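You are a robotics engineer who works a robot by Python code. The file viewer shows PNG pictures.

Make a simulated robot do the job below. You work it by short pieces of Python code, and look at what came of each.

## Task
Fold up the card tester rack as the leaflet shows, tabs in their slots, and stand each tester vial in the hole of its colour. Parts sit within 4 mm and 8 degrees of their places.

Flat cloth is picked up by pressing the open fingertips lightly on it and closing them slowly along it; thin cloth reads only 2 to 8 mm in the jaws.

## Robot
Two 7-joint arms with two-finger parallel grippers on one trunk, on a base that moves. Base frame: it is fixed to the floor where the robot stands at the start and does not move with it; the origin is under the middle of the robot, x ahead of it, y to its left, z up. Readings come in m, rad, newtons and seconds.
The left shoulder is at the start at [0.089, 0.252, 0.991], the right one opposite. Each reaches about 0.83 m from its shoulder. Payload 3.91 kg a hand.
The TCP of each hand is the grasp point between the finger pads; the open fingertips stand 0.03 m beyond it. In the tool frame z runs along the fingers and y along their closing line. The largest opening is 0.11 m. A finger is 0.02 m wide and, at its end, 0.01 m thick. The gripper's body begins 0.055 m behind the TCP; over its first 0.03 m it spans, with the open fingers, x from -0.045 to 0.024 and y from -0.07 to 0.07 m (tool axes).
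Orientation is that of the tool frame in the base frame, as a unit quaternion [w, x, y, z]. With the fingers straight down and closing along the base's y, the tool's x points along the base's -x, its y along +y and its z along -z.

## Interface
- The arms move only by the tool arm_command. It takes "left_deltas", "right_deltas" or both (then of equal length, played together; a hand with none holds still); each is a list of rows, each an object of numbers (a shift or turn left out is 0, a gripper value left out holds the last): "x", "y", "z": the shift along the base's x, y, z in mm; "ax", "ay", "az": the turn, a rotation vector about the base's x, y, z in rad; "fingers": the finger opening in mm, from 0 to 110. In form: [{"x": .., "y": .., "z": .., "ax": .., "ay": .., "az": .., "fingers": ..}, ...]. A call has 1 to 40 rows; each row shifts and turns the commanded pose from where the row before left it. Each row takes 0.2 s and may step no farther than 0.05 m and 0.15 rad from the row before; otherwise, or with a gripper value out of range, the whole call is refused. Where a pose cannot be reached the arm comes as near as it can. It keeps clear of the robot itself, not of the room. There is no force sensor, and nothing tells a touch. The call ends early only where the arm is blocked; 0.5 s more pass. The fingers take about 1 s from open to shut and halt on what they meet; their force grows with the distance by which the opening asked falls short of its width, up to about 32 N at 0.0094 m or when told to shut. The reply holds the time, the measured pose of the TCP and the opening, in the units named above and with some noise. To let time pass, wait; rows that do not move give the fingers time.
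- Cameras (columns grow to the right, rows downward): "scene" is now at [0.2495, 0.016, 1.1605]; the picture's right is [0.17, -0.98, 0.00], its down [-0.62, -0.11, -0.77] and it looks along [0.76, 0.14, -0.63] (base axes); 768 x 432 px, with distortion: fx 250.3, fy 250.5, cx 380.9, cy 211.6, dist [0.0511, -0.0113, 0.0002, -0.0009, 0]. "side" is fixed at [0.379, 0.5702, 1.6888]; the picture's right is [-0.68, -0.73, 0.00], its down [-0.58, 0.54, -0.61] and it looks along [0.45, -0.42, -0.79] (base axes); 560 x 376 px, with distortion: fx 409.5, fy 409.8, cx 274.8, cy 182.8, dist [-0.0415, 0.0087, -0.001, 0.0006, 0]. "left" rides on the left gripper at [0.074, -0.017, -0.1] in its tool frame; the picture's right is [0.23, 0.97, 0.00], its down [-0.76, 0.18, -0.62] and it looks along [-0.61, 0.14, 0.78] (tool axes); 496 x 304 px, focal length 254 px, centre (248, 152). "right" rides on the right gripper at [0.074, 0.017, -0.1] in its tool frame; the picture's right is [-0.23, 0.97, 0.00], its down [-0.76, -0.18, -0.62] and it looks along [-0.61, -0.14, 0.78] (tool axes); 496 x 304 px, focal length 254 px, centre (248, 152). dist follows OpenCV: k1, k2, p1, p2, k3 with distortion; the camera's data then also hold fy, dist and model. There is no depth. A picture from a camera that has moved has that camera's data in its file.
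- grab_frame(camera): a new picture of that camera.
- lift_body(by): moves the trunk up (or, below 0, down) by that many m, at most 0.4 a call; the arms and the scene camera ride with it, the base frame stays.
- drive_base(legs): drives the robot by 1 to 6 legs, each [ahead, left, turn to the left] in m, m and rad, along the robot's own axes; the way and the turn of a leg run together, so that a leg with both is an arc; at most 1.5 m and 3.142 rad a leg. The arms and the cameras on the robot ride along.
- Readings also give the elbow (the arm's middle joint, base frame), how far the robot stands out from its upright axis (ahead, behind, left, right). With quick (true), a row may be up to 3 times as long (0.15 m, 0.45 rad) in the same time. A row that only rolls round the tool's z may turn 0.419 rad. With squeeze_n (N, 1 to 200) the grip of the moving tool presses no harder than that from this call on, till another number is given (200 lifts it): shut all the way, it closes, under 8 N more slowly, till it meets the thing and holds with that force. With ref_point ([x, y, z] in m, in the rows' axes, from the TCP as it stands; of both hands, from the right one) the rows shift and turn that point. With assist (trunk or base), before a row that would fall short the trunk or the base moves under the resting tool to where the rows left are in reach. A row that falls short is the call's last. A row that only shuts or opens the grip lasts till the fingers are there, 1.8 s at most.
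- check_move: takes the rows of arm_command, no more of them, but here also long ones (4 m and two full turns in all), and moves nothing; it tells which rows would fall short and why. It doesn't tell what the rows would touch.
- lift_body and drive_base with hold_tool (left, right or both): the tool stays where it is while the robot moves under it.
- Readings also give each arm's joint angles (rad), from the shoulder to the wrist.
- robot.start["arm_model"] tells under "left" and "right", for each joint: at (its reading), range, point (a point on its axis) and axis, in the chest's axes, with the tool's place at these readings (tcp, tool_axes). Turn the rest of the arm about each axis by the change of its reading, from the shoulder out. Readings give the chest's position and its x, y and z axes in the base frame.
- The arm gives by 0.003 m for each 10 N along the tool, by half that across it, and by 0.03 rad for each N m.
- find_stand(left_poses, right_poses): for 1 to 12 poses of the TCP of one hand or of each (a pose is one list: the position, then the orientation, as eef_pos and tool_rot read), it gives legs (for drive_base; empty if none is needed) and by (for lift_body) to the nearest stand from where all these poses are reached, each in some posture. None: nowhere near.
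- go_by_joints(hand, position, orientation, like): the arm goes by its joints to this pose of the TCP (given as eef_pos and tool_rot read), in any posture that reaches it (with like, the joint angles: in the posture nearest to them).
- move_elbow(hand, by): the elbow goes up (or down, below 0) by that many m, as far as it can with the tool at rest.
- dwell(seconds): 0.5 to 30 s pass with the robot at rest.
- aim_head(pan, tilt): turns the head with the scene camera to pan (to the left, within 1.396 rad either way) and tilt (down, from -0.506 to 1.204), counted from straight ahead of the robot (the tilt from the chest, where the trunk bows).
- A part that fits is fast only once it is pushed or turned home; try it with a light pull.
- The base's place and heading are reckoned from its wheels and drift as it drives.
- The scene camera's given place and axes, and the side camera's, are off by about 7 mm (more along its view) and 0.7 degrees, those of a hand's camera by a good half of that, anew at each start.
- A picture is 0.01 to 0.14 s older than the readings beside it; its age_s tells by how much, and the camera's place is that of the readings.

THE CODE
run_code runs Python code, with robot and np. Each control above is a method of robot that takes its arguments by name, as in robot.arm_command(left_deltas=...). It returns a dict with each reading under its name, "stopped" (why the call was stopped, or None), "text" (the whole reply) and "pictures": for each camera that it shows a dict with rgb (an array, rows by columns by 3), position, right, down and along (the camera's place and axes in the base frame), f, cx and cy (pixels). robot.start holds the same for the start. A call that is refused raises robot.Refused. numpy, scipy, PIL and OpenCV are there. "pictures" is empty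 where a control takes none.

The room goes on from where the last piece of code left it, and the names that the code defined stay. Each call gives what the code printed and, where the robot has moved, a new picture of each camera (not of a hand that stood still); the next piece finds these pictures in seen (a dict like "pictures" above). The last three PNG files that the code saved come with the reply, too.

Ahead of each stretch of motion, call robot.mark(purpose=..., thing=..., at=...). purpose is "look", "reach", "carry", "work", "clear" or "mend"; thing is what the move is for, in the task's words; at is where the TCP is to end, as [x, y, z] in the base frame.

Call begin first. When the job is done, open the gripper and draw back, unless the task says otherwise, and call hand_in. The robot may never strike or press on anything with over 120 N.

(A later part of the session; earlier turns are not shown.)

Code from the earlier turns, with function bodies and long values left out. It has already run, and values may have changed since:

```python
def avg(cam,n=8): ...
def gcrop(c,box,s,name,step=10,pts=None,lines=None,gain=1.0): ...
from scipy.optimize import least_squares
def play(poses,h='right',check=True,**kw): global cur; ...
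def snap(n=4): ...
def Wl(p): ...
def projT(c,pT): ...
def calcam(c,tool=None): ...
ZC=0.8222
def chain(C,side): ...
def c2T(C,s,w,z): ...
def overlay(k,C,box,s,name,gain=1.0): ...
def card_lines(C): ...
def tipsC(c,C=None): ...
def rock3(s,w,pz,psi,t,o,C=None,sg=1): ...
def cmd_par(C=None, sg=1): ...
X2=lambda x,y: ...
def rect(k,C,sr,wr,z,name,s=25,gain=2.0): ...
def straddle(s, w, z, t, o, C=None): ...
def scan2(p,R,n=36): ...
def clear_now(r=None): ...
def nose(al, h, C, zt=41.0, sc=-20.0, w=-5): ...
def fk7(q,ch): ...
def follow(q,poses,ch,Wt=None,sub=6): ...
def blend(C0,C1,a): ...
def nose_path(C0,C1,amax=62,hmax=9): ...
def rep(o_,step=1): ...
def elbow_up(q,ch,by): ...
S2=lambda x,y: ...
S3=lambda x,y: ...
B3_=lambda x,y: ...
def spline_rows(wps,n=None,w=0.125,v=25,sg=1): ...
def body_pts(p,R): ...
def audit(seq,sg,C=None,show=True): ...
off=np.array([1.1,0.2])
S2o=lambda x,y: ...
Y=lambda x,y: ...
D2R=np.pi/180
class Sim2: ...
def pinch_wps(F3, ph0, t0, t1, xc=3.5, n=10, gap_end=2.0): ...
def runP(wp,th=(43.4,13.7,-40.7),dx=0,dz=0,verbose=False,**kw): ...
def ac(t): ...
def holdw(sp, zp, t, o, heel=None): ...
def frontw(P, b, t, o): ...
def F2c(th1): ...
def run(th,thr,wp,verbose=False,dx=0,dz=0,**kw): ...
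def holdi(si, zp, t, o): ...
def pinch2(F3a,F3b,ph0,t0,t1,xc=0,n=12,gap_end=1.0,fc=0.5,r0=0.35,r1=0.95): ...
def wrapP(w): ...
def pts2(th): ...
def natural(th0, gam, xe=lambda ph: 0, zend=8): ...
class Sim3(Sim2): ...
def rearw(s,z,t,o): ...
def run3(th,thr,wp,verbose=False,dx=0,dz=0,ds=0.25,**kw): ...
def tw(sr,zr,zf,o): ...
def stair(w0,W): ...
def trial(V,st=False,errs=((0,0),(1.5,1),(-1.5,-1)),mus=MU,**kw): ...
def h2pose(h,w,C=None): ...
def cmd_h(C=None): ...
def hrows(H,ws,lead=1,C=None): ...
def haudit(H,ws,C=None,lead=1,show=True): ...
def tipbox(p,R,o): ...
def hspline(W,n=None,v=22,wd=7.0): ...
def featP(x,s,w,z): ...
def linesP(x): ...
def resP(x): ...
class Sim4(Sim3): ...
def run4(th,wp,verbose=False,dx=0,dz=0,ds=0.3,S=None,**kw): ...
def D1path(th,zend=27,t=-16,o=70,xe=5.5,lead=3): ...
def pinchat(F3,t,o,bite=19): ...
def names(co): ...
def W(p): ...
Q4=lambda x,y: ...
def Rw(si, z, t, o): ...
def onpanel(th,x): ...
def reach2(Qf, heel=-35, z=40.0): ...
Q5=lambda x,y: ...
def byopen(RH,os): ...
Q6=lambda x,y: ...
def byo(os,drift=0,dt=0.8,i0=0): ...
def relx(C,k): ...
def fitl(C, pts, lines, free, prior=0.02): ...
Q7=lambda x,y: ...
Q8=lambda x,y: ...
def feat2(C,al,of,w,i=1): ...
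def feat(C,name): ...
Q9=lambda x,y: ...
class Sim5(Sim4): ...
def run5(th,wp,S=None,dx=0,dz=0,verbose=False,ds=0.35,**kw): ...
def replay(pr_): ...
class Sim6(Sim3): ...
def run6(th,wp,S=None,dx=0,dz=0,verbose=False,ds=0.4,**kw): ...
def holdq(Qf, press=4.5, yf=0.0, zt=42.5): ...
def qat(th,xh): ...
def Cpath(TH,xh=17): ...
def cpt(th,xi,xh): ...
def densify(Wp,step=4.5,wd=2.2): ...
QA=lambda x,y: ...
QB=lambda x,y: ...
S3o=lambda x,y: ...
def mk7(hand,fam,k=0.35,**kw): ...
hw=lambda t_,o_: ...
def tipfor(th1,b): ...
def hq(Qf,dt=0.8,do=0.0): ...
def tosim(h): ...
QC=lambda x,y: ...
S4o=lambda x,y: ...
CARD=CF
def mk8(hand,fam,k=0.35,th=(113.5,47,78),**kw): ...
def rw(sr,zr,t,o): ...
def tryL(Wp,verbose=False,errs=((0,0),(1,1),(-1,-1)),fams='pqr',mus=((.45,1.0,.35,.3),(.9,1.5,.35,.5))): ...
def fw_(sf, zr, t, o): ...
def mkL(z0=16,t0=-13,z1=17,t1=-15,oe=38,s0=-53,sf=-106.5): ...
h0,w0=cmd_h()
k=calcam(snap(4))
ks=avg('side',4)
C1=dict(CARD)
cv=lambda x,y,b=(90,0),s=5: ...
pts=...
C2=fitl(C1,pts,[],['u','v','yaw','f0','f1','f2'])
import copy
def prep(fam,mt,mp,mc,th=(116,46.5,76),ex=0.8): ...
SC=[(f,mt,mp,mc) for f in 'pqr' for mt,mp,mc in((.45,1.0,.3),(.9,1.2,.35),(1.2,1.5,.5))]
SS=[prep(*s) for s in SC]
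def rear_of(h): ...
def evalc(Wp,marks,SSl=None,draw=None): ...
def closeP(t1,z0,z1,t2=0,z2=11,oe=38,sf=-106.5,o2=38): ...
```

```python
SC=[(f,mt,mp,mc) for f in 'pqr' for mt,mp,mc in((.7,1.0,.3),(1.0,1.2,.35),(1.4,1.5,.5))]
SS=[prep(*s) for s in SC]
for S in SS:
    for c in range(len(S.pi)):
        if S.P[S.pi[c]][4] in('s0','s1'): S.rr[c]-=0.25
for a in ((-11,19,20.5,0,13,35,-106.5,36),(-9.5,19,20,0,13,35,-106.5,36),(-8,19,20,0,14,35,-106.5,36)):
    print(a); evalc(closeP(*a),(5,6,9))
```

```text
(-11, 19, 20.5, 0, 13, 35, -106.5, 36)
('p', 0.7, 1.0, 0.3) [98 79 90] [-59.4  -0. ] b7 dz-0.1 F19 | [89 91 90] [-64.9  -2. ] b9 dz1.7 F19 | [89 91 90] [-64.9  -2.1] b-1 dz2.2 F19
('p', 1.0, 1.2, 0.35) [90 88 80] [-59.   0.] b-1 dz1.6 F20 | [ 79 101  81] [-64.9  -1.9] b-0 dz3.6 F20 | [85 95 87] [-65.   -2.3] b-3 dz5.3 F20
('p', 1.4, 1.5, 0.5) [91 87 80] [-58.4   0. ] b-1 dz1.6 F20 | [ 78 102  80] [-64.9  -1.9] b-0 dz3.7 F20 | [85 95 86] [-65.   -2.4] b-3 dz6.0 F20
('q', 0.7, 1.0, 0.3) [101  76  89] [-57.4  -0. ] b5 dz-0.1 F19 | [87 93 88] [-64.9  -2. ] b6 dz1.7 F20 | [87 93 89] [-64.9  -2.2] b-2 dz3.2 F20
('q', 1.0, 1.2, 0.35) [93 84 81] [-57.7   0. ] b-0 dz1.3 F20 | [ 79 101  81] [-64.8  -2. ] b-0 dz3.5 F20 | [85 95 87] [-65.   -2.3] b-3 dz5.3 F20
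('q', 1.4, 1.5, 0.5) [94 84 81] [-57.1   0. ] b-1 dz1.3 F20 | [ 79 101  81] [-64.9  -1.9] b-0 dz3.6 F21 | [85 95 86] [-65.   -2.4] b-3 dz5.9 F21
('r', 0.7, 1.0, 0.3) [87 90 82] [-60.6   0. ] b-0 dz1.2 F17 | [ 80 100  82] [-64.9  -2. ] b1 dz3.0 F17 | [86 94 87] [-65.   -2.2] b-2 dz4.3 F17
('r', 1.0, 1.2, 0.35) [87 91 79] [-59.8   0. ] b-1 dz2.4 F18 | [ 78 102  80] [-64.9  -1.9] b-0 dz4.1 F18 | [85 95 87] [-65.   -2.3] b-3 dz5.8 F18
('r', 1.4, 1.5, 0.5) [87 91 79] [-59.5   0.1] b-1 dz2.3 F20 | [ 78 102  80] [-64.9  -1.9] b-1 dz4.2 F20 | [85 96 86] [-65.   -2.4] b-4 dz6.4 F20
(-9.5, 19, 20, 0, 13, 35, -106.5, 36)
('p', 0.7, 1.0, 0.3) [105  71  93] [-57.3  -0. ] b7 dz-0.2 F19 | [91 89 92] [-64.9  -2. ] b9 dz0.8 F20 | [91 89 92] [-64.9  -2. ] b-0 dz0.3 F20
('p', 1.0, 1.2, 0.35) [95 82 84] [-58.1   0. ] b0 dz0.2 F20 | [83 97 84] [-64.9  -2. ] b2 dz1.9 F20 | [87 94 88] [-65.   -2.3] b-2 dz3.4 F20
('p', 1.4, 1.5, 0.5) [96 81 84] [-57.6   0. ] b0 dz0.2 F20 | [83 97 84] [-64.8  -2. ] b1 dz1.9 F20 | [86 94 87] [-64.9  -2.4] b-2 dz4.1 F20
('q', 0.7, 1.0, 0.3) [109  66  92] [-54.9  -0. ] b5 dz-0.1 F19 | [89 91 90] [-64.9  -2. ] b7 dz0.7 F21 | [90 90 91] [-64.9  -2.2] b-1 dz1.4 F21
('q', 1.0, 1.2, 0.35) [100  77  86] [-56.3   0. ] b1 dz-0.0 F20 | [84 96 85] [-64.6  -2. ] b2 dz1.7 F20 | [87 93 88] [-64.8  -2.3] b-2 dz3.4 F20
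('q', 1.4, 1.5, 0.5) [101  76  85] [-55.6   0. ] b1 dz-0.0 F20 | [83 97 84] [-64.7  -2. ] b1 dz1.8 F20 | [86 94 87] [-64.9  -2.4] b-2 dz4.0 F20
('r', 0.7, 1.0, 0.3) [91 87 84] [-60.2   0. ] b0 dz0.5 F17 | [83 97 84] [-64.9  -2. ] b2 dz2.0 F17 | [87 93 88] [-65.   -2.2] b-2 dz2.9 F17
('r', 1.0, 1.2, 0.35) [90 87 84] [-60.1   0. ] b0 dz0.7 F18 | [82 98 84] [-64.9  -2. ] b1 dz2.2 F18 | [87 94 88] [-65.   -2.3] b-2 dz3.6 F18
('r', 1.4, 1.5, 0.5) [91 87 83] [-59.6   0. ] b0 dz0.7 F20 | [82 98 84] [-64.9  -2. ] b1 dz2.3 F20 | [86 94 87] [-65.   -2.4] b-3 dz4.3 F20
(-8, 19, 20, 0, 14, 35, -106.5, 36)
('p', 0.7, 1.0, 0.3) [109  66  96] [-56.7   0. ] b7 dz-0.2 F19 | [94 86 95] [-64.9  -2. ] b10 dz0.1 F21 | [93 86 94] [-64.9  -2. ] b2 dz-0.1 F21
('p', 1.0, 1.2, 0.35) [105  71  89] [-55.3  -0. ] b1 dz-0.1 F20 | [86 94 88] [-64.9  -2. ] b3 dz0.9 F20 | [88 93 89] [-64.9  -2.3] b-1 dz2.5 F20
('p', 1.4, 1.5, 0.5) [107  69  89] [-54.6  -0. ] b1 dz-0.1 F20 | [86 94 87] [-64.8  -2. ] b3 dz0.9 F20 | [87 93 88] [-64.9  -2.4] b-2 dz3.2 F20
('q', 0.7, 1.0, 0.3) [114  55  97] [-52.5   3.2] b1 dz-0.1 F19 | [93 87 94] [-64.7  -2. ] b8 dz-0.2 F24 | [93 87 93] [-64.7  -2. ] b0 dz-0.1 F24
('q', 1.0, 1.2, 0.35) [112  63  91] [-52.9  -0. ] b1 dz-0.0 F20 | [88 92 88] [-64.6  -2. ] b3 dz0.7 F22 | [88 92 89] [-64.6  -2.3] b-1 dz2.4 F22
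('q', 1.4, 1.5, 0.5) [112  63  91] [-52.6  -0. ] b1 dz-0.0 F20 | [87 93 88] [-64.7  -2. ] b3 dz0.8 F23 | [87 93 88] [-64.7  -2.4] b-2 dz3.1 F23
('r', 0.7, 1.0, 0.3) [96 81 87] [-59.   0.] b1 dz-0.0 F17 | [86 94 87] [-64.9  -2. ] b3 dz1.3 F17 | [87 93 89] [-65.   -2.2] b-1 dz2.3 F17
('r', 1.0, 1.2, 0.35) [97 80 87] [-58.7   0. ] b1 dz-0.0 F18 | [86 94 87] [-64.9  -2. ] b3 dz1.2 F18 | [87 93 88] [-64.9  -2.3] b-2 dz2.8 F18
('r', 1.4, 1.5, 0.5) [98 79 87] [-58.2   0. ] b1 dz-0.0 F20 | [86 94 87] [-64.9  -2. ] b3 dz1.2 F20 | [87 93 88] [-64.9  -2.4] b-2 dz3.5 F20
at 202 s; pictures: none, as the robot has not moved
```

```python
def cmdof(h): return [h[0]-0.3,h[1]-1.2,h[2],h[3]]
t1=-9.7
CP=[rearw(-53.2,19,-11.5,56.6),rearw(-53.6,19,t1,53.5)]+[fw_(-106.5,19+(53.5-o_)/18.5,t1,o_) for o_ in (50.4,47.3,44.2,41.1,38,34.9)]
CPc=[cmdof(h) for h in CP]
evalc(CP,(4,5,7))
ps=haudit(CPc[:5],w0)
robot.mark(purpose='work',thing='front flap of the card rack: tabs into their slots',at=Wl(h2pose(CPc[-1],w0)[0]))
r=play(ps)
k=calcam(snap(4)); ks=avg('side',4)
print(tipsC(k,C2))
C3=dict(C2); C3['f']=[105,70,88]
overlay(k,C3,(90,0,390,220),5,'a.png',gain=1.5)
gcrop(ks,(255,110,335,180),12,'b.png',gain=1.3)
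```

```text
('p', 0.7, 1.0, 0.3) [113  55  95] [-51.9   3.9] b1 dz-0.1 F19 | [104  71  92] [-57.3  -0. ] b7 dz-0.2 F19 | [91 89 92] [-64.9  -2. ] b9 dz0.9 F20
('p', 1.0, 1.2, 0.35) [110  65  87] [-52.   0.] b1 dz-0.0 F20 | [95 83 84] [-58.1   0. ] b0 dz0.3 F20 | [82 98 84] [-64.9  -2. ] b1 dz2.1 F20
('p', 1.4, 1.5, 0.5) [111  64  87] [-51.4   0. ] b0 dz-0.0 F20 | [96 82 84] [-57.6   0. ] b0 dz0.3 F20 | [82 98 84] [-64.7  -2. ] b1 dz2.1 F20
('q', 0.7, 1.0, 0.3) [115  54  94] [-50.9   3. ] b1 dz-0.1 F19 | [109  67  92] [-54.9  -0. ] b5 dz-0.1 F19 | [89 91 90] [-64.9  -2. ] b7 dz0.8 F21
('q', 1.0, 1.2, 0.35) [114  60  88] [-50.6   0. ] b1 dz-0.0 F20 | [99 78 85] [-56.4   0. ] b0 dz0.1 F20 | [83 97 84] [-64.6  -2. ] b2 dz1.9 F20
('q', 1.4, 1.5, 0.5) [114  60  88] [-50.5   0. ] b0 dz-0.0 F20 | [100  77  84] [-55.8   0. ] b0 dz0.1 F20 | [82 98 84] [-64.8  -2. ] b1 dz2.0 F20
('r', 0.7, 1.0, 0.3) [105  71  86] [-54.1   0. ] b1 dz-0.0 F17 | [90 87 84] [-60.1   0. ] b0 dz0.6 F17 | [82 98 84] [-64.9  -2. ] b2 dz2.2 F17
('r', 1.0, 1.2, 0.35) [104  72  85] [-54.3   0. ] b1 dz-0.0 F18 | [90 88 83] [-60.   0.] b-0 dz0.8 F18 | [82 98 84] [-64.9  -2. ] b1 dz2.4 F18
('r', 1.4, 1.5, 0.5) [105  72  85] [-53.9   0. ] b1 dz-0.0 F20 | [91 87 83] [-59.5   0. ] b-0 dz0.7 F20 | [82 98 84] [-64.9  -2. ] b1 dz2.4 F20
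[-81.2  12.2 -11.5  56.6] None ff 6.1 rf 0.0 body 63.9 arm 99 q [ 0.07  2.03 -1.12  1.51  0.04  0.35  0.83]
[-80.3  13.3  -9.7  53.5] 56.6 ff 5.0 rf 0.0 body 63.4 arm 97 q [ 0.02  2.04 -1.08  1.48  0.03  0.39  0.86]
[-82.   13.7  -9.7  50.4] 53.5 ff 5.4 rf 0.0 body 64.1 arm 97 q [ 0.02  2.04 -1.09  1.49  0.03  0.39  0.86]
[-83.5  14.2  -9.7  47.3] 50.4 ff 5.7 rf 0.0 body 64.8 arm 98 q [ 0.03  2.04 -1.09  1.5   0.04  0.39  0.85]
[-85.   14.6  -9.7  44.2] 47.3 ff 6.0 rf 0.0 body 65.5 arm 98 q [ 0.04  2.04 -1.1   1.5   0.04  0.38  0.85]
every row is in reach
t 203.5 stop None cmd [273.  168.2 866.5] err mm [-0.9  3.6  1.9] rot err [-0.0029 -0.0006 -0.0031] open 46.4 / 44.2
   elbow [0.0895 0.2663 1.3108] q [ 0.03  2.05 -1.1   1.53  0.04  0.36  0.86] chest [-0.3219  0.6493  1.1961] base [-0.3427  0.6296 39.0782]
   EXTRA ["right joints allow a turn about the tool's z of: [2.967, -4.712]"]
[array([-105.8,  -21.3,   12.7]), array([-60.1, -21. ,  20.6])]
at 204 s; pictures: scene, right, side, a.png, b.png
```

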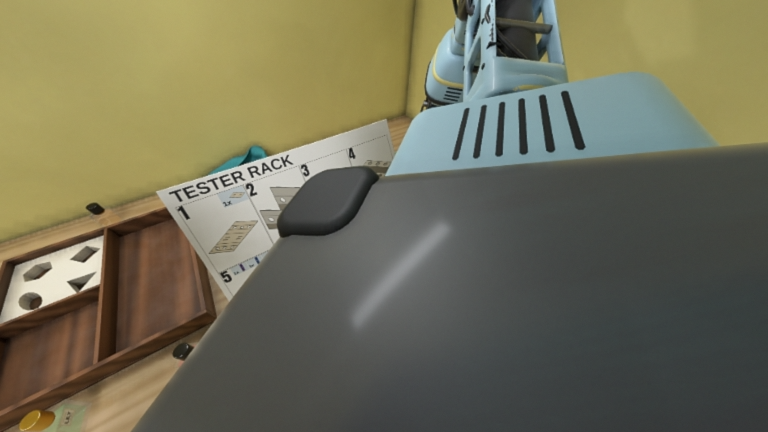

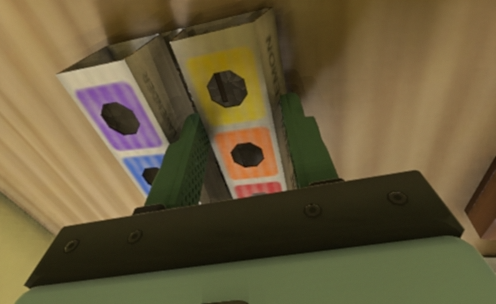

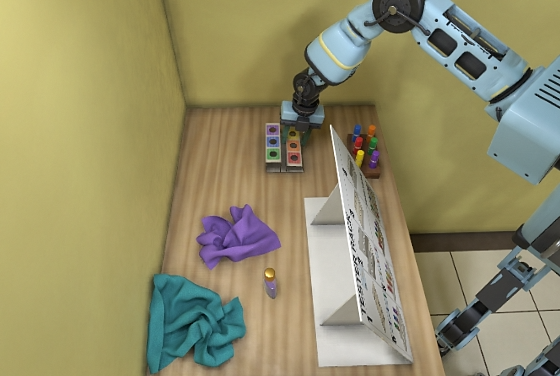

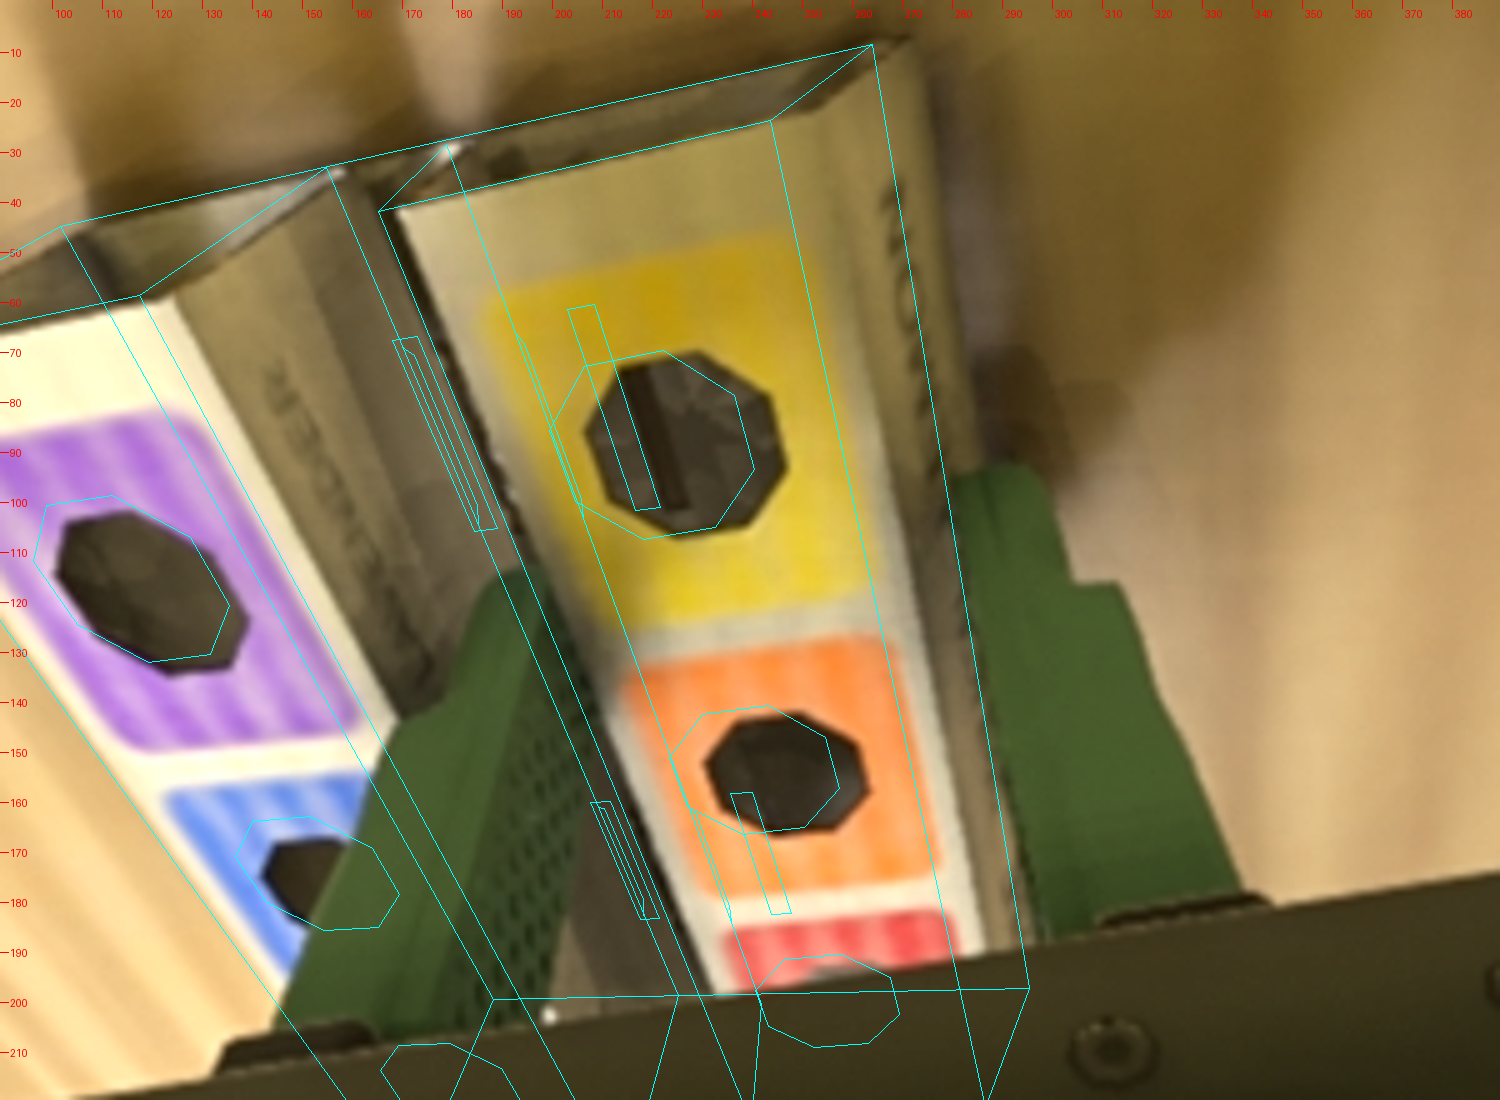

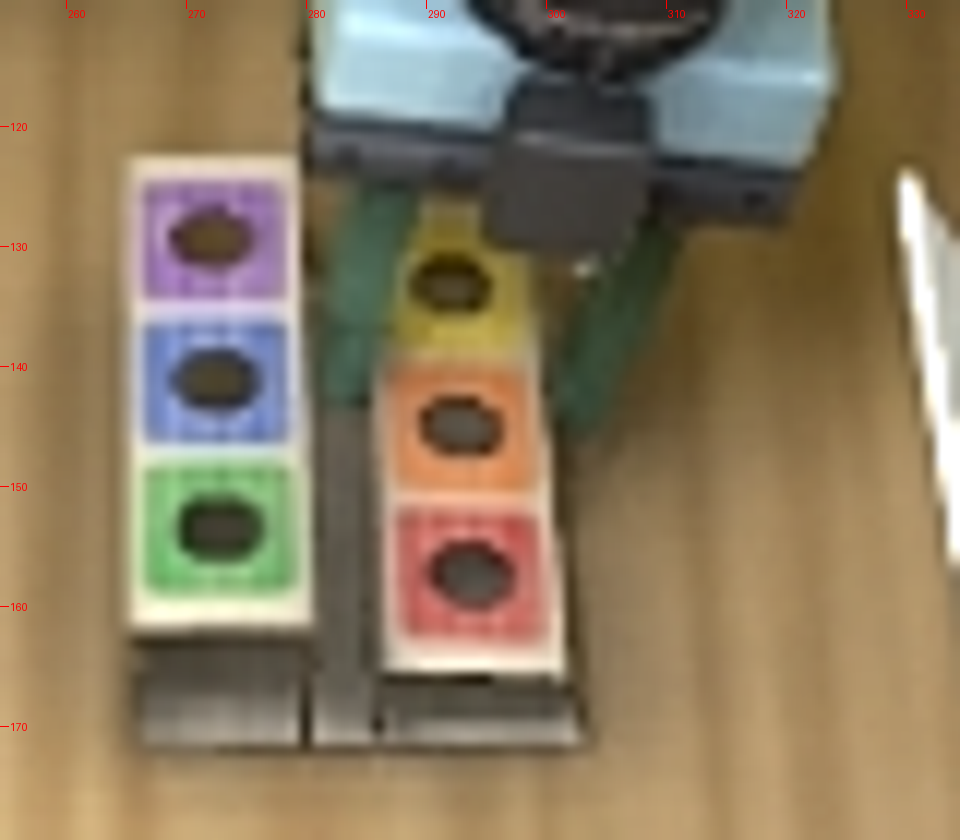

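```python
pts=[(k,('b','hole',-45.8),cv(152,594)),(k,('x',20,0.9,-45.8,1),cv(686,446)),(k,('x',20,0.9,0,1),cv(787,775)),
     (k,('x',39.6,0.9,-74.7,1),cv(395,208)),(k,('x',0,0.9,-74.7,1),cv(812,113)),(k,('x',0,0.9,-74.7,0),cv(912,38)),(k,('x',25.7,0,-74.7,2),cv(462,155))]
C3=fitl(C3,pts,[],['u','v','yaw','f0','f1','f2'])
print(np.round(chain(C3,'f')[0],1), tipsC(k,C3))
overlay(k,C3,(90,0,390,220),5,'a.png',gain=1.5)
gcrop(k,(140,0,290,70),10,'b.png',gain=2.5)
gcrop(ks,(260,145,310,178),24,'c.png',gain=1.6)
```

```text
fit {'u': 356.8, 'v': 193.4, 'yaw': 0.3, 'f0': 102.9, 'f1': 71.5, 'f2': 84.7} res [ 1.2 -1.7 -0.1  1.1  0.   0.6  1.6  1.2 -0.9  0.2 -1.1 -0.6 -0.4 -1.6]
[[-104.4    0. ]
 [ -98.7   25. ]
 [ -59.8   28.8]
 [ -54.9    3.6]] [array([-102.5,  -21.2,   12.7]), array([-56.8, -21.3,  20.6])]
at 204 s; pictures: a.png, b.png, c.png
```

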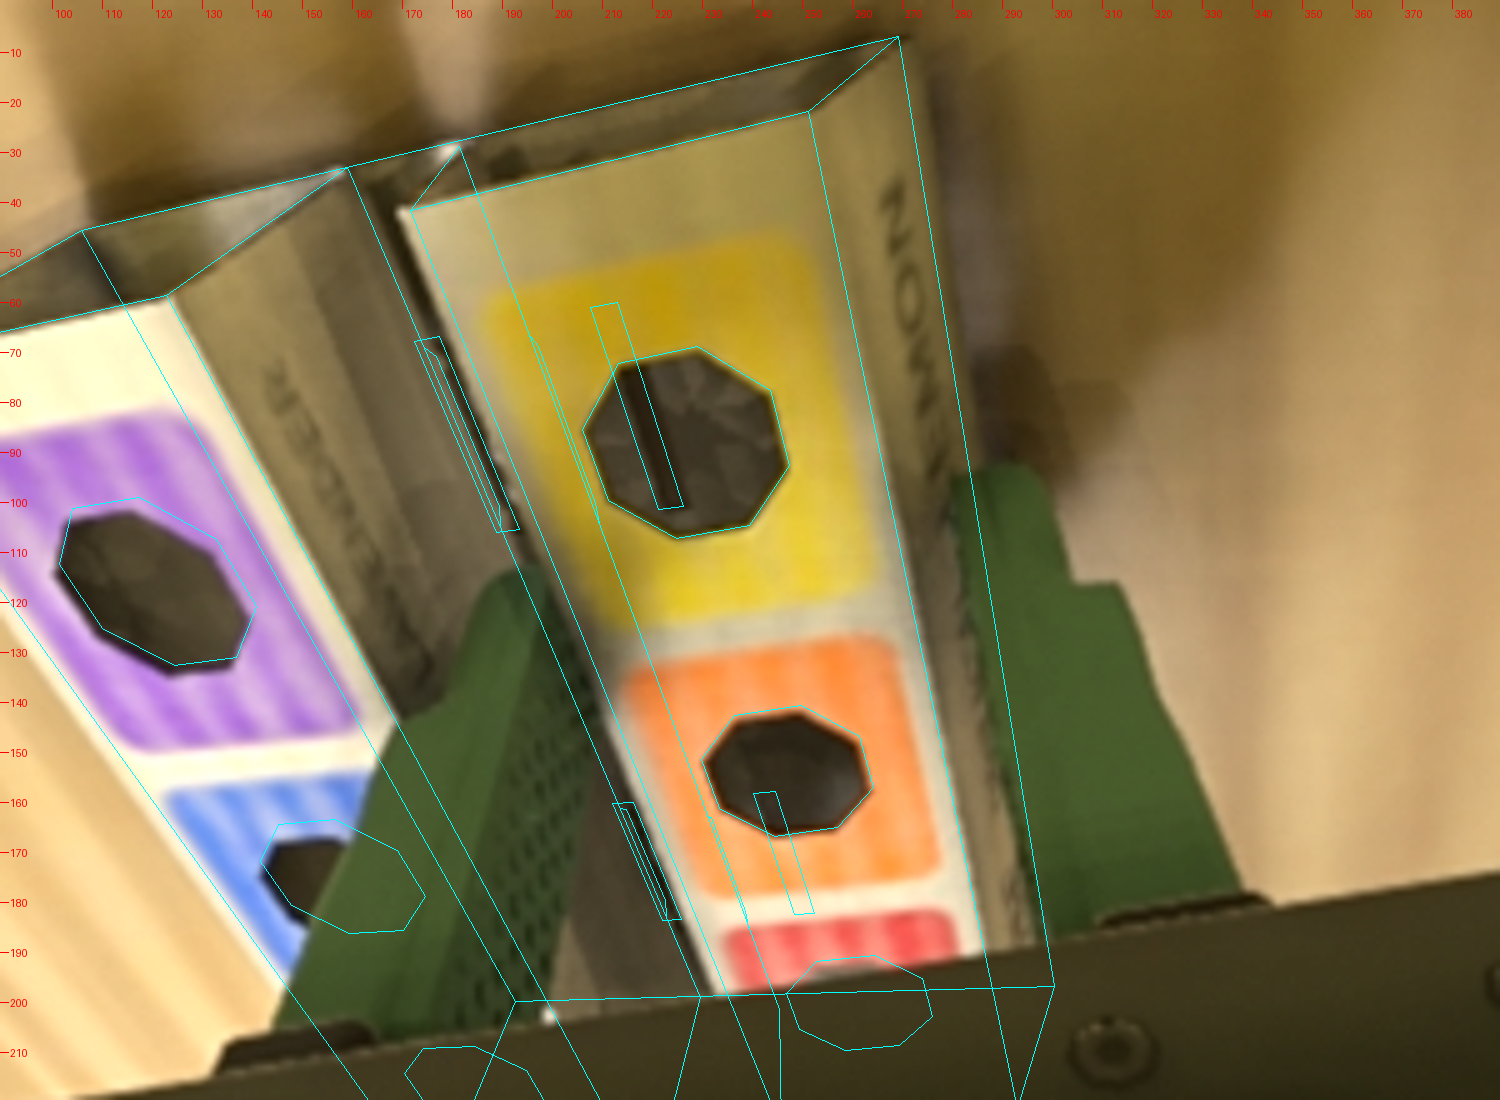

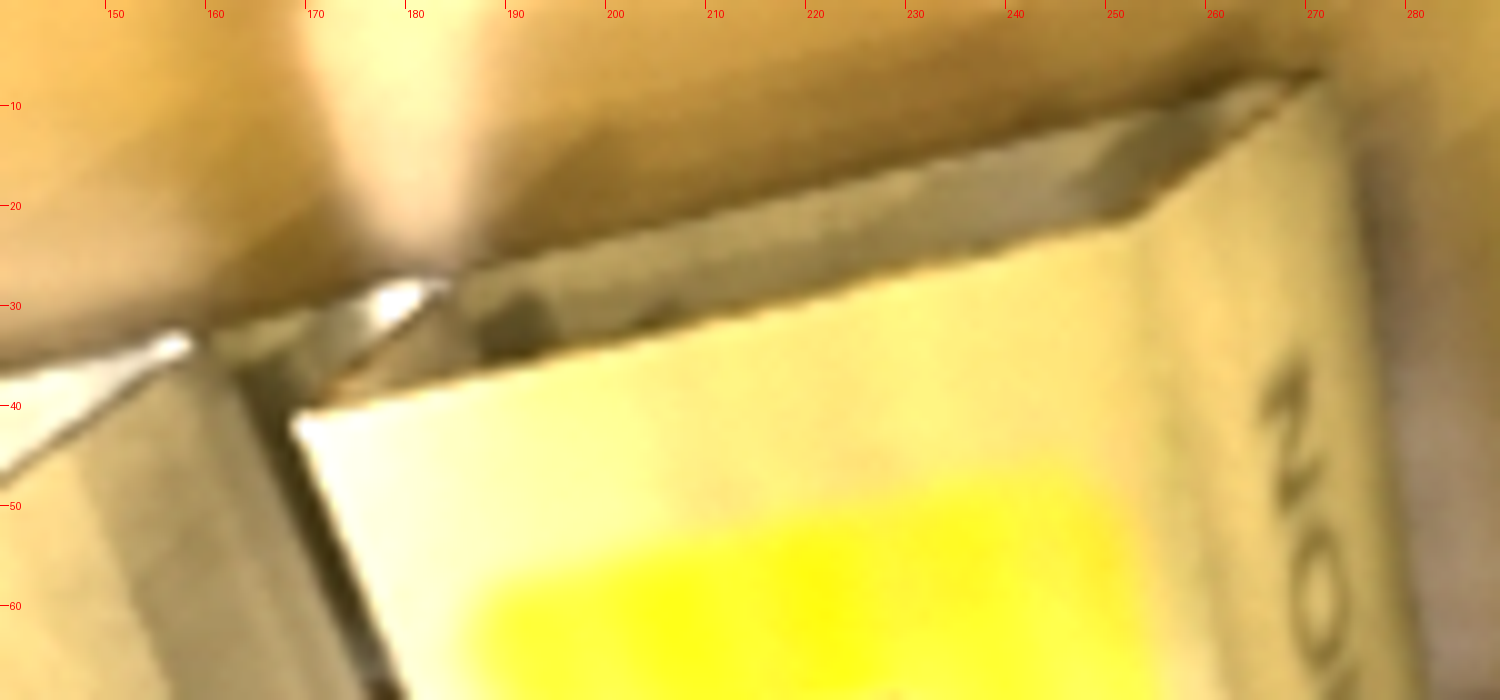

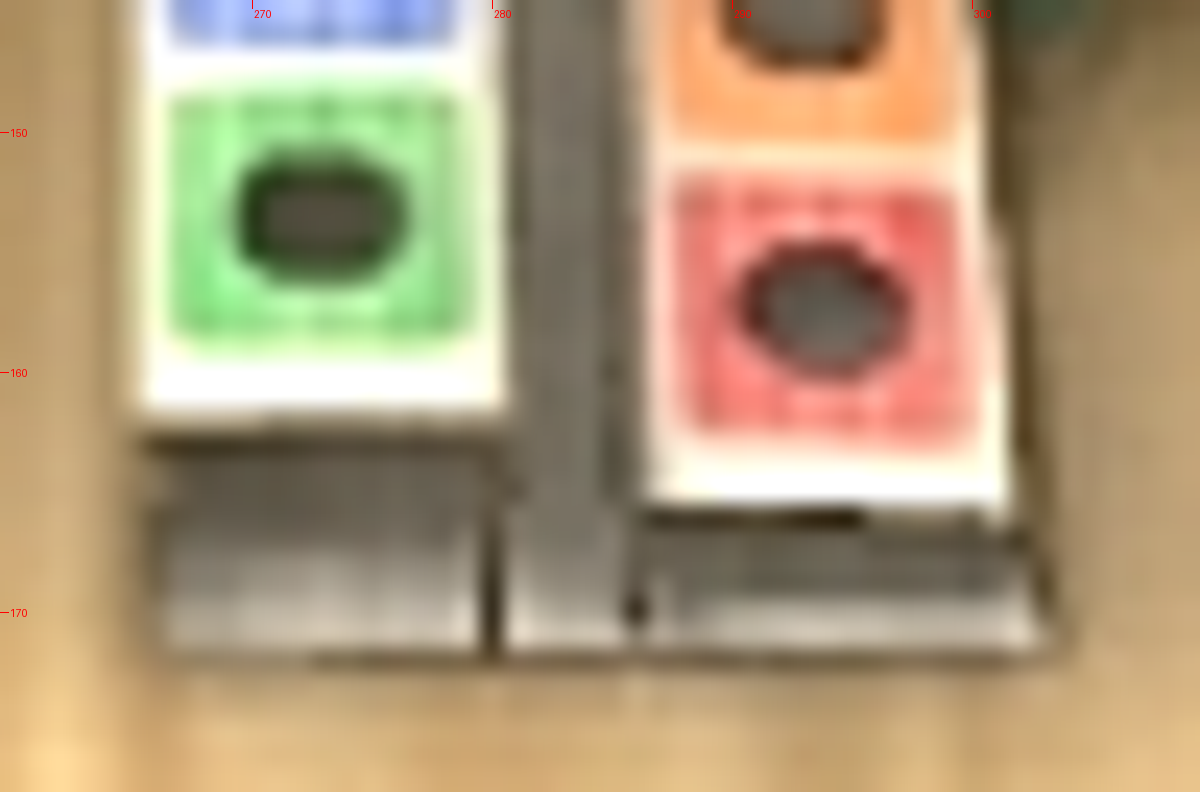

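```python
CP2=[cmdof(fw_(-106.5,z_,t_,o_)) for z_,t_,o_ in ((19.6,-9.5,41.1),(19.6,-9.2,38),(19.4,-9.0,34.9))]
ps=haudit(CP2,w0,C=CARD)
r=play(ps)
k=calcam(snap(4)); ks=avg('side',4)
C4=dict(C3); C4['f']=[84,96,85]
print(tipsC(k,C4))
overlay(k,C4,(90,0,390,220),5,'a.png',gain=1.5)
gcrop(k,(140,0,290,70),10,'b.png',gain=2.5)
gcrop(ks,(260,145,310,178),24,'c.png',gain=1.6)
```

```text
[-86.5  15.   -9.5  41.1] None ff 6.4 rf 0.0 body 66.0 arm 99 q [ 0.04  2.05 -1.11  1.51  0.04  0.38  0.85]
[-88.   15.4  -9.2  38. ] 41.1 ff 6.7 rf 0.0 body 66.3 arm 99 q [ 0.04  2.05 -1.11  1.51  0.04  0.39  0.85]
[-89.6  15.5  -9.   34.9] 38.0 ff 6.9 rf 0.0 body 66.4 arm 99 q [ 0.04  2.05 -1.11  1.52  0.04  0.39  0.85]
every row is in reach
t 204.7 stop None cmd [268.8 168.2 867.4] err mm [0.2 3.6 0.9] rot err [-0.009  -0.0023 -0.0035] open 41.1 / 34.9
   elbow [0.0902 0.2648 1.3102] q [ 0.02  2.06 -1.1   1.54  0.04  0.37  0.86] chest [-0.32    0.6484  1.1966] base [-0.3426  0.6295 39.0782]
   EXTRA ["right joints allow a turn about the tool's z of: [2.967, -4.712]"]
[array([-103.4,  -21.4,   13.2]), array([-62.8, -21.5,  19.7])]
at 205 s; pictures: scene, right, side, a.png, b.png, c.png
```

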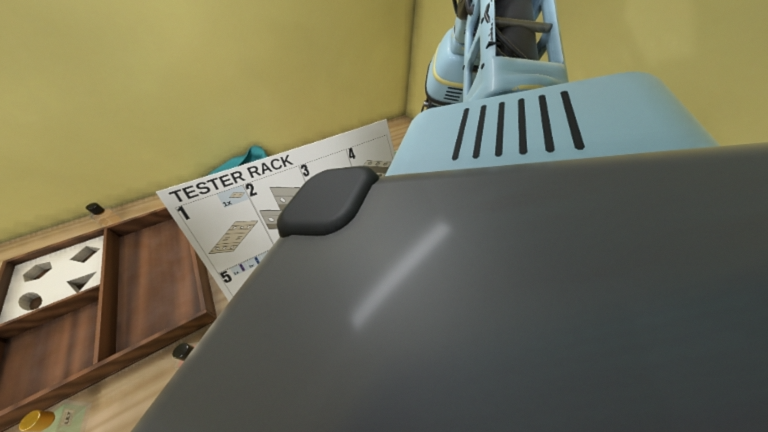

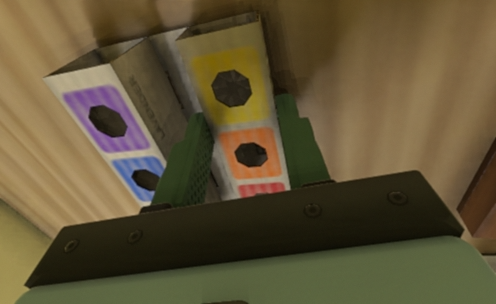

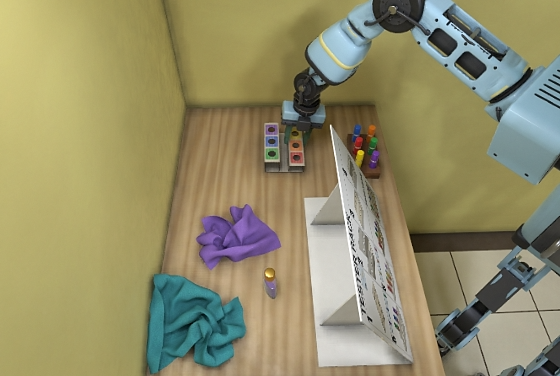

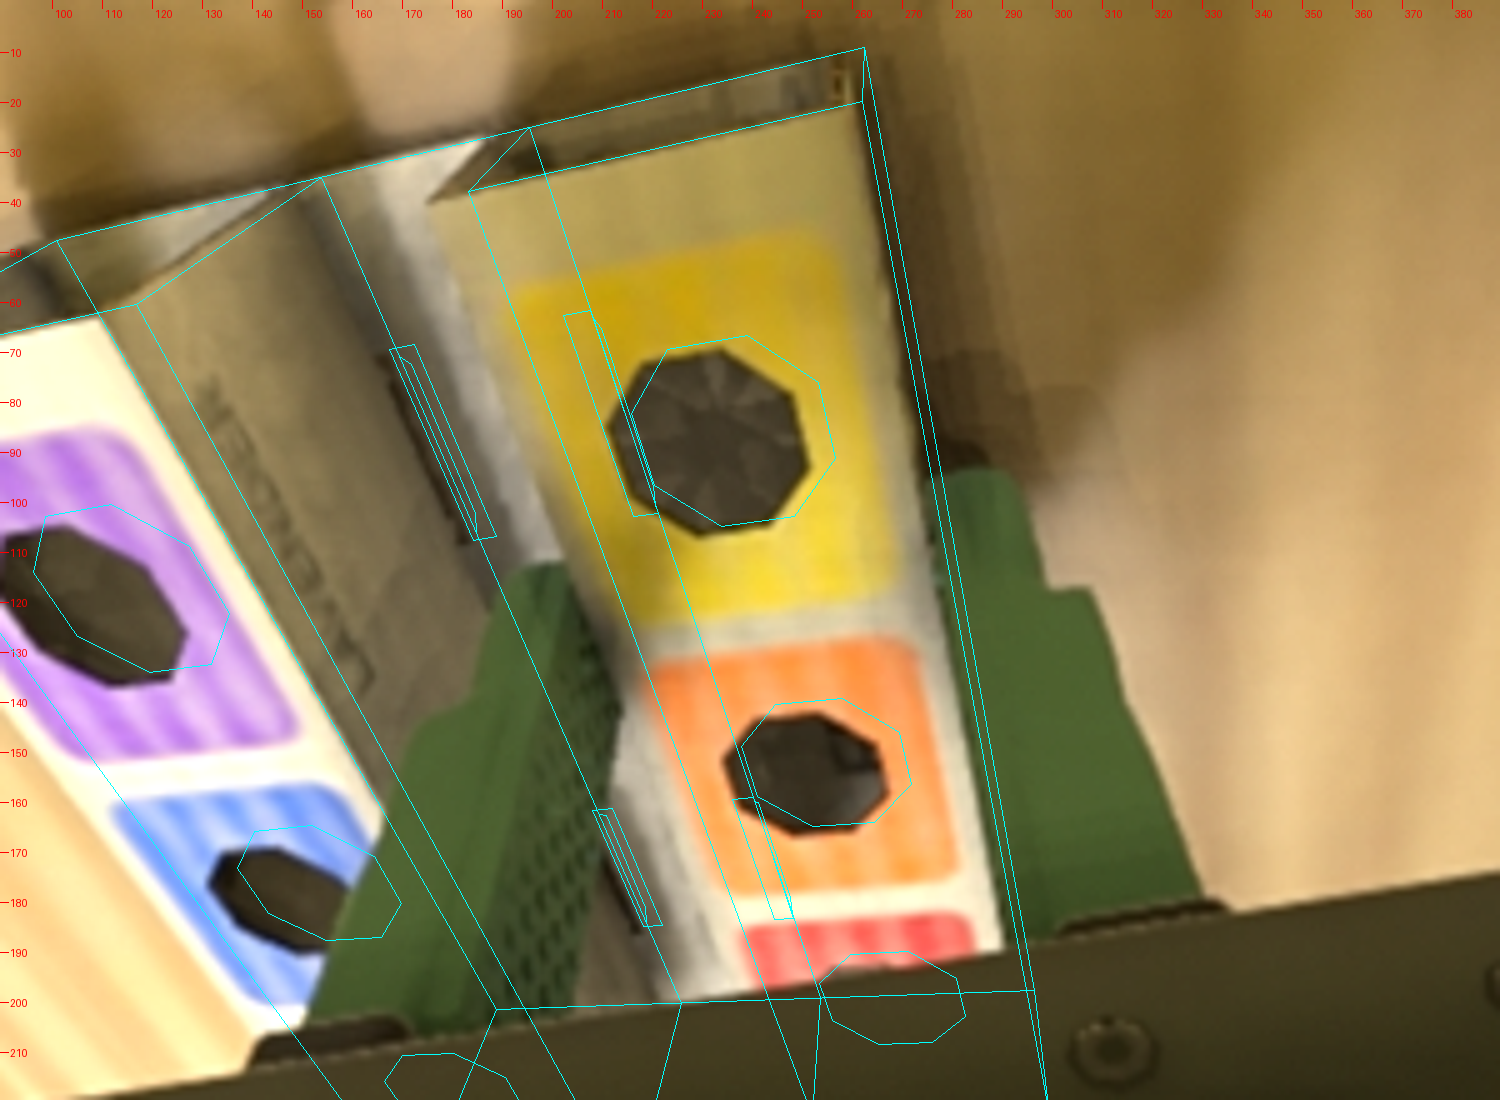

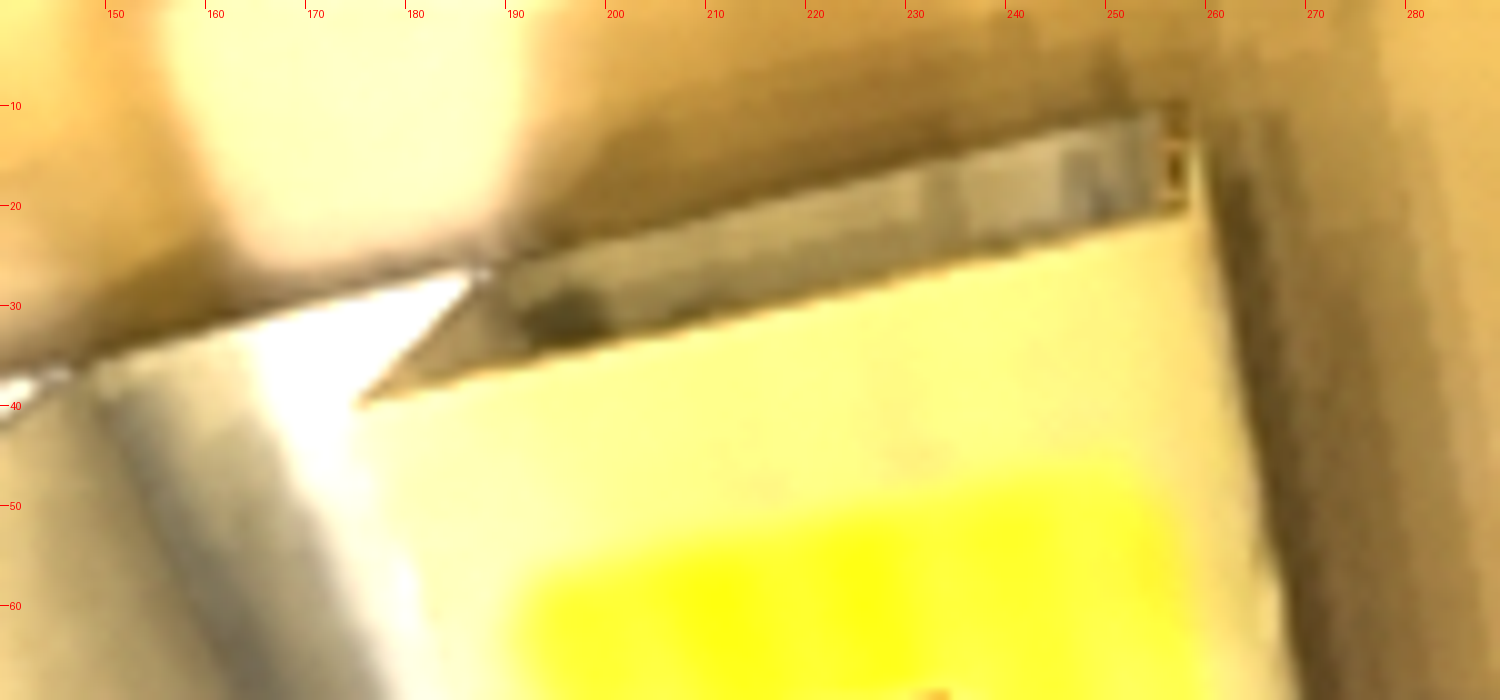

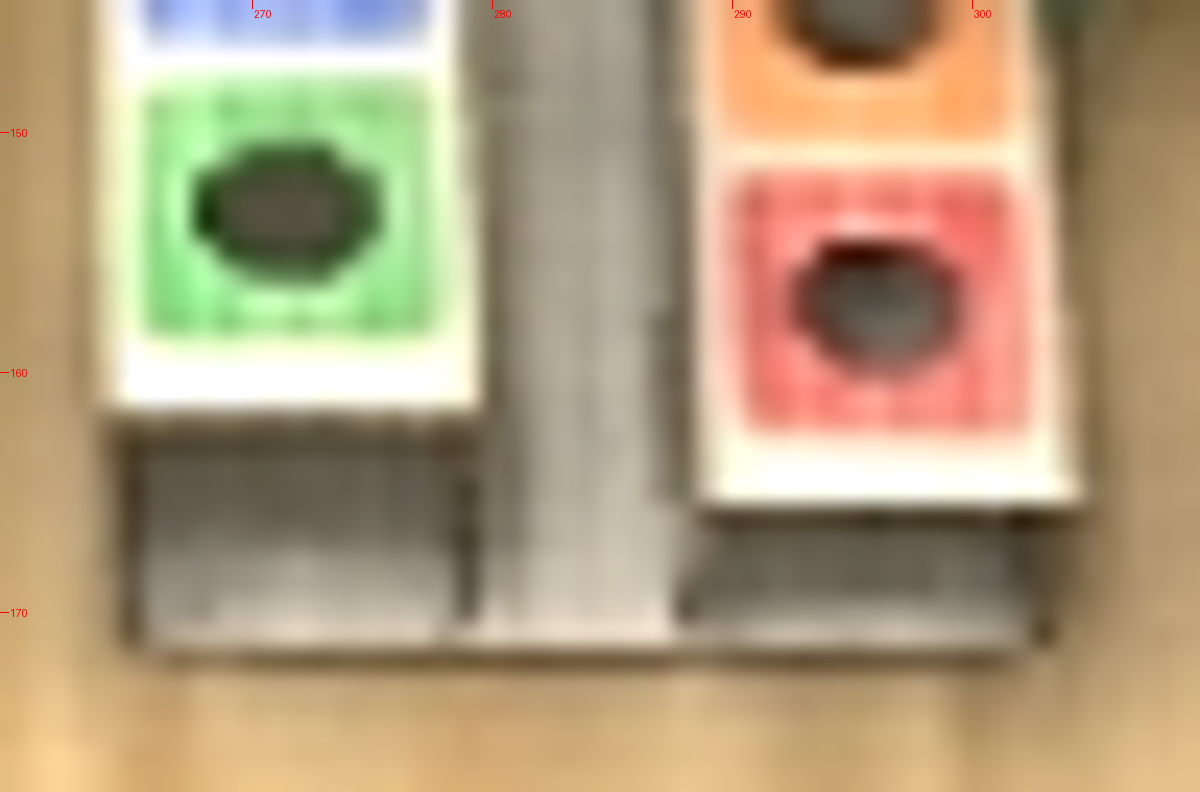

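```python
def gfeat(C,n):
    # general feature in the card's own frame: (s,w,z)
    if n[0]=='p': return np.array(n[1:],float)
    side,i,al,of,w=n; P_,d_=chain(C,side); nn=np.array([-d_[i][1],d_[i][0]])*(1 if side=='f' else -1); q=P_[i]+al*d_[i]+of*nn; return np.array([q[0],w,q[1]])
def gT(C,q):
    q=np.atleast_2d(q).astype(float); b=np.radians(C.get('tilt',0)); ro=np.radians(C.get('roll',0)); s=q[:,0]+104.4
    s2=s*np.cos(b)-q[:,2]*np.sin(b)-104.4; z2=s*np.sin(b)+q[:,2]*np.cos(b)+C.get('dz',0)+q[:,1]*np.sin(ro)
    return c2T(C,s2,q[:,1]-q[:,2]*np.sin(ro),z2)
def gfit(C,pts,free,prior=0.02):
    def mk(x):
        D={a:(list(v) if isinstance(v,list) else v) for a,v in C.items()}
        for a,v in zip(free,x):
            if a[-1].isdigit(): D[a[0]][int(a[1])]=float(v)
            else: D[a]=float(v)
        return D
    x0=np.array([C[a[0]][int(a[1])] if a[-1].isdigit() else C.get(a,0) for a in free],float)
    def f(x):
        D=mk(x); return np.concatenate([projT(c_,gT(D,gfeat(D,n)))[0]-np.array(px) for c_,n,px in pts]+[(x-x0)*prior])
    s=least_squares(f,x0); sd=np.sqrt(np.diag(np.linalg.inv(s.jac.T@s.jac)))*0.6
    print('fit',{a:(round(float(v),1),round(float(e),1)) for a,v,e in zip(free,s.x,sd)},'res',np.round(s.fun[:-len(x0)],1)); return mk(s.x)
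def glines(C):
    C0=dict(C); C0.update(u=0,v=0,yaw=0); return [gT(C,l*1000-np.array([0,0,ZC*1000])) for l in card_lines(C0)]
gcrop(k,(30,0,330,220),5,'a.png',gain=1.5)
```

```text
at 205 s; pictures: a.png
```

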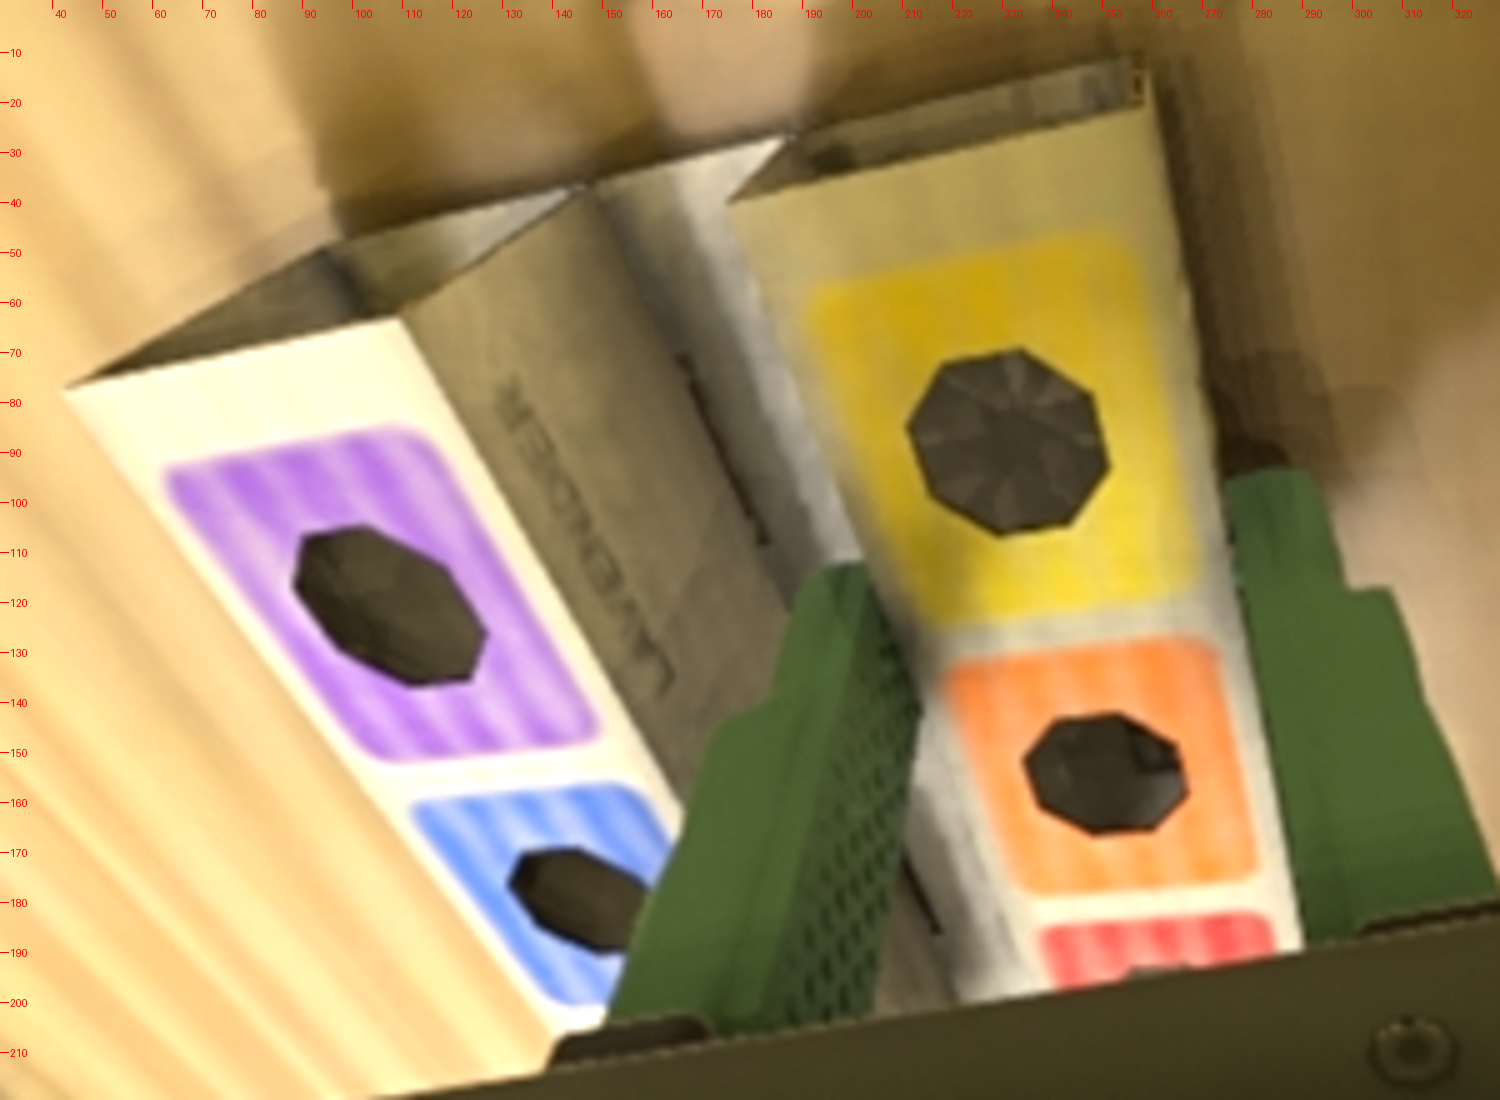

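```python
c5=lambda x,y:cv(x,y,(30,0))
HWd=-74.7
pts=[(k,('b',1,20,.9,-45.8),c5(390,606)),(k,('f',1,20,.9,-45.8),c5(1009,442)),(k,('f',1,20,.9,0),c5(1107,774)),
 (k,('b',1,-0.5,.9,HWd),c5(62,388)),(k,('b',2,0,.5,HWd),c5(400,318)),(k,('p',0,HWd,0),c5(328,246)),(k,('p',-40.3,HWd,0),c5(588,185)),
 (k,('f',1,39.6,.9,HWd),c5(726,203)),(k,('f',1,0,.9,HWd),c5(1147,106)),(k,('f',0,0,.9,HWd),c5(1143,52)),(k,('f',2,25.7,.9,HWd),c5(792,134)),
 (k,('p',-41,-53.7,0),c5(683,355)),(k,('p',-41,-25.7,0),c5(765,545)),(k,('p',-41,53.7,0),c5(938,934))]
C5=gfit(C4,pts,['u','v','yaw','f0','f1','f2','dz','tilt'])
print(np.round(chain(C5,'f')[0],1), tipsC(k,C5))
gcrop(k,(30,0,330,220),5,'a.png',gain=1.5,lines=[projT(k,l) for l in glines(C5)])
gcrop(ks,(260,115,310,178),16,'b.png',gain=1.3,lines=[projT(ks,l)+off for l in glines(C5)])
```

```text
fit {'u': (360.3, 0.3), 'v': (192.9, 0.2), 'yaw': (0.3, 0.1), 'f0': (80.4, 0.7), 'f1': (97.6, 1.0), 'f2': (85.8, 1.7), 'dz': (1.4, 0.5), 'tilt': (0.3, 0.3)} res [ 0.2  0.1  0.5  1.   0.5  0.9 -0.6  0.5 -0.1 -1.3 -1.   0.4  2.2 -0.7  1.2 -0.1 -1.5  0.  -1.  -0.2  0.1  0.5 -0.4 -0.6  0.2 -0.2  0.1 -0.3]
[[-104.4    0. ]
 [-108.7   25.2]
 [ -69.6   26.6]
 [ -66.8    1.1]] [array([-106.9,  -21. ,   13.2]), array([-66.3, -21.1,  19.7])]
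at 205 s; pictures: a.png, b.png
```

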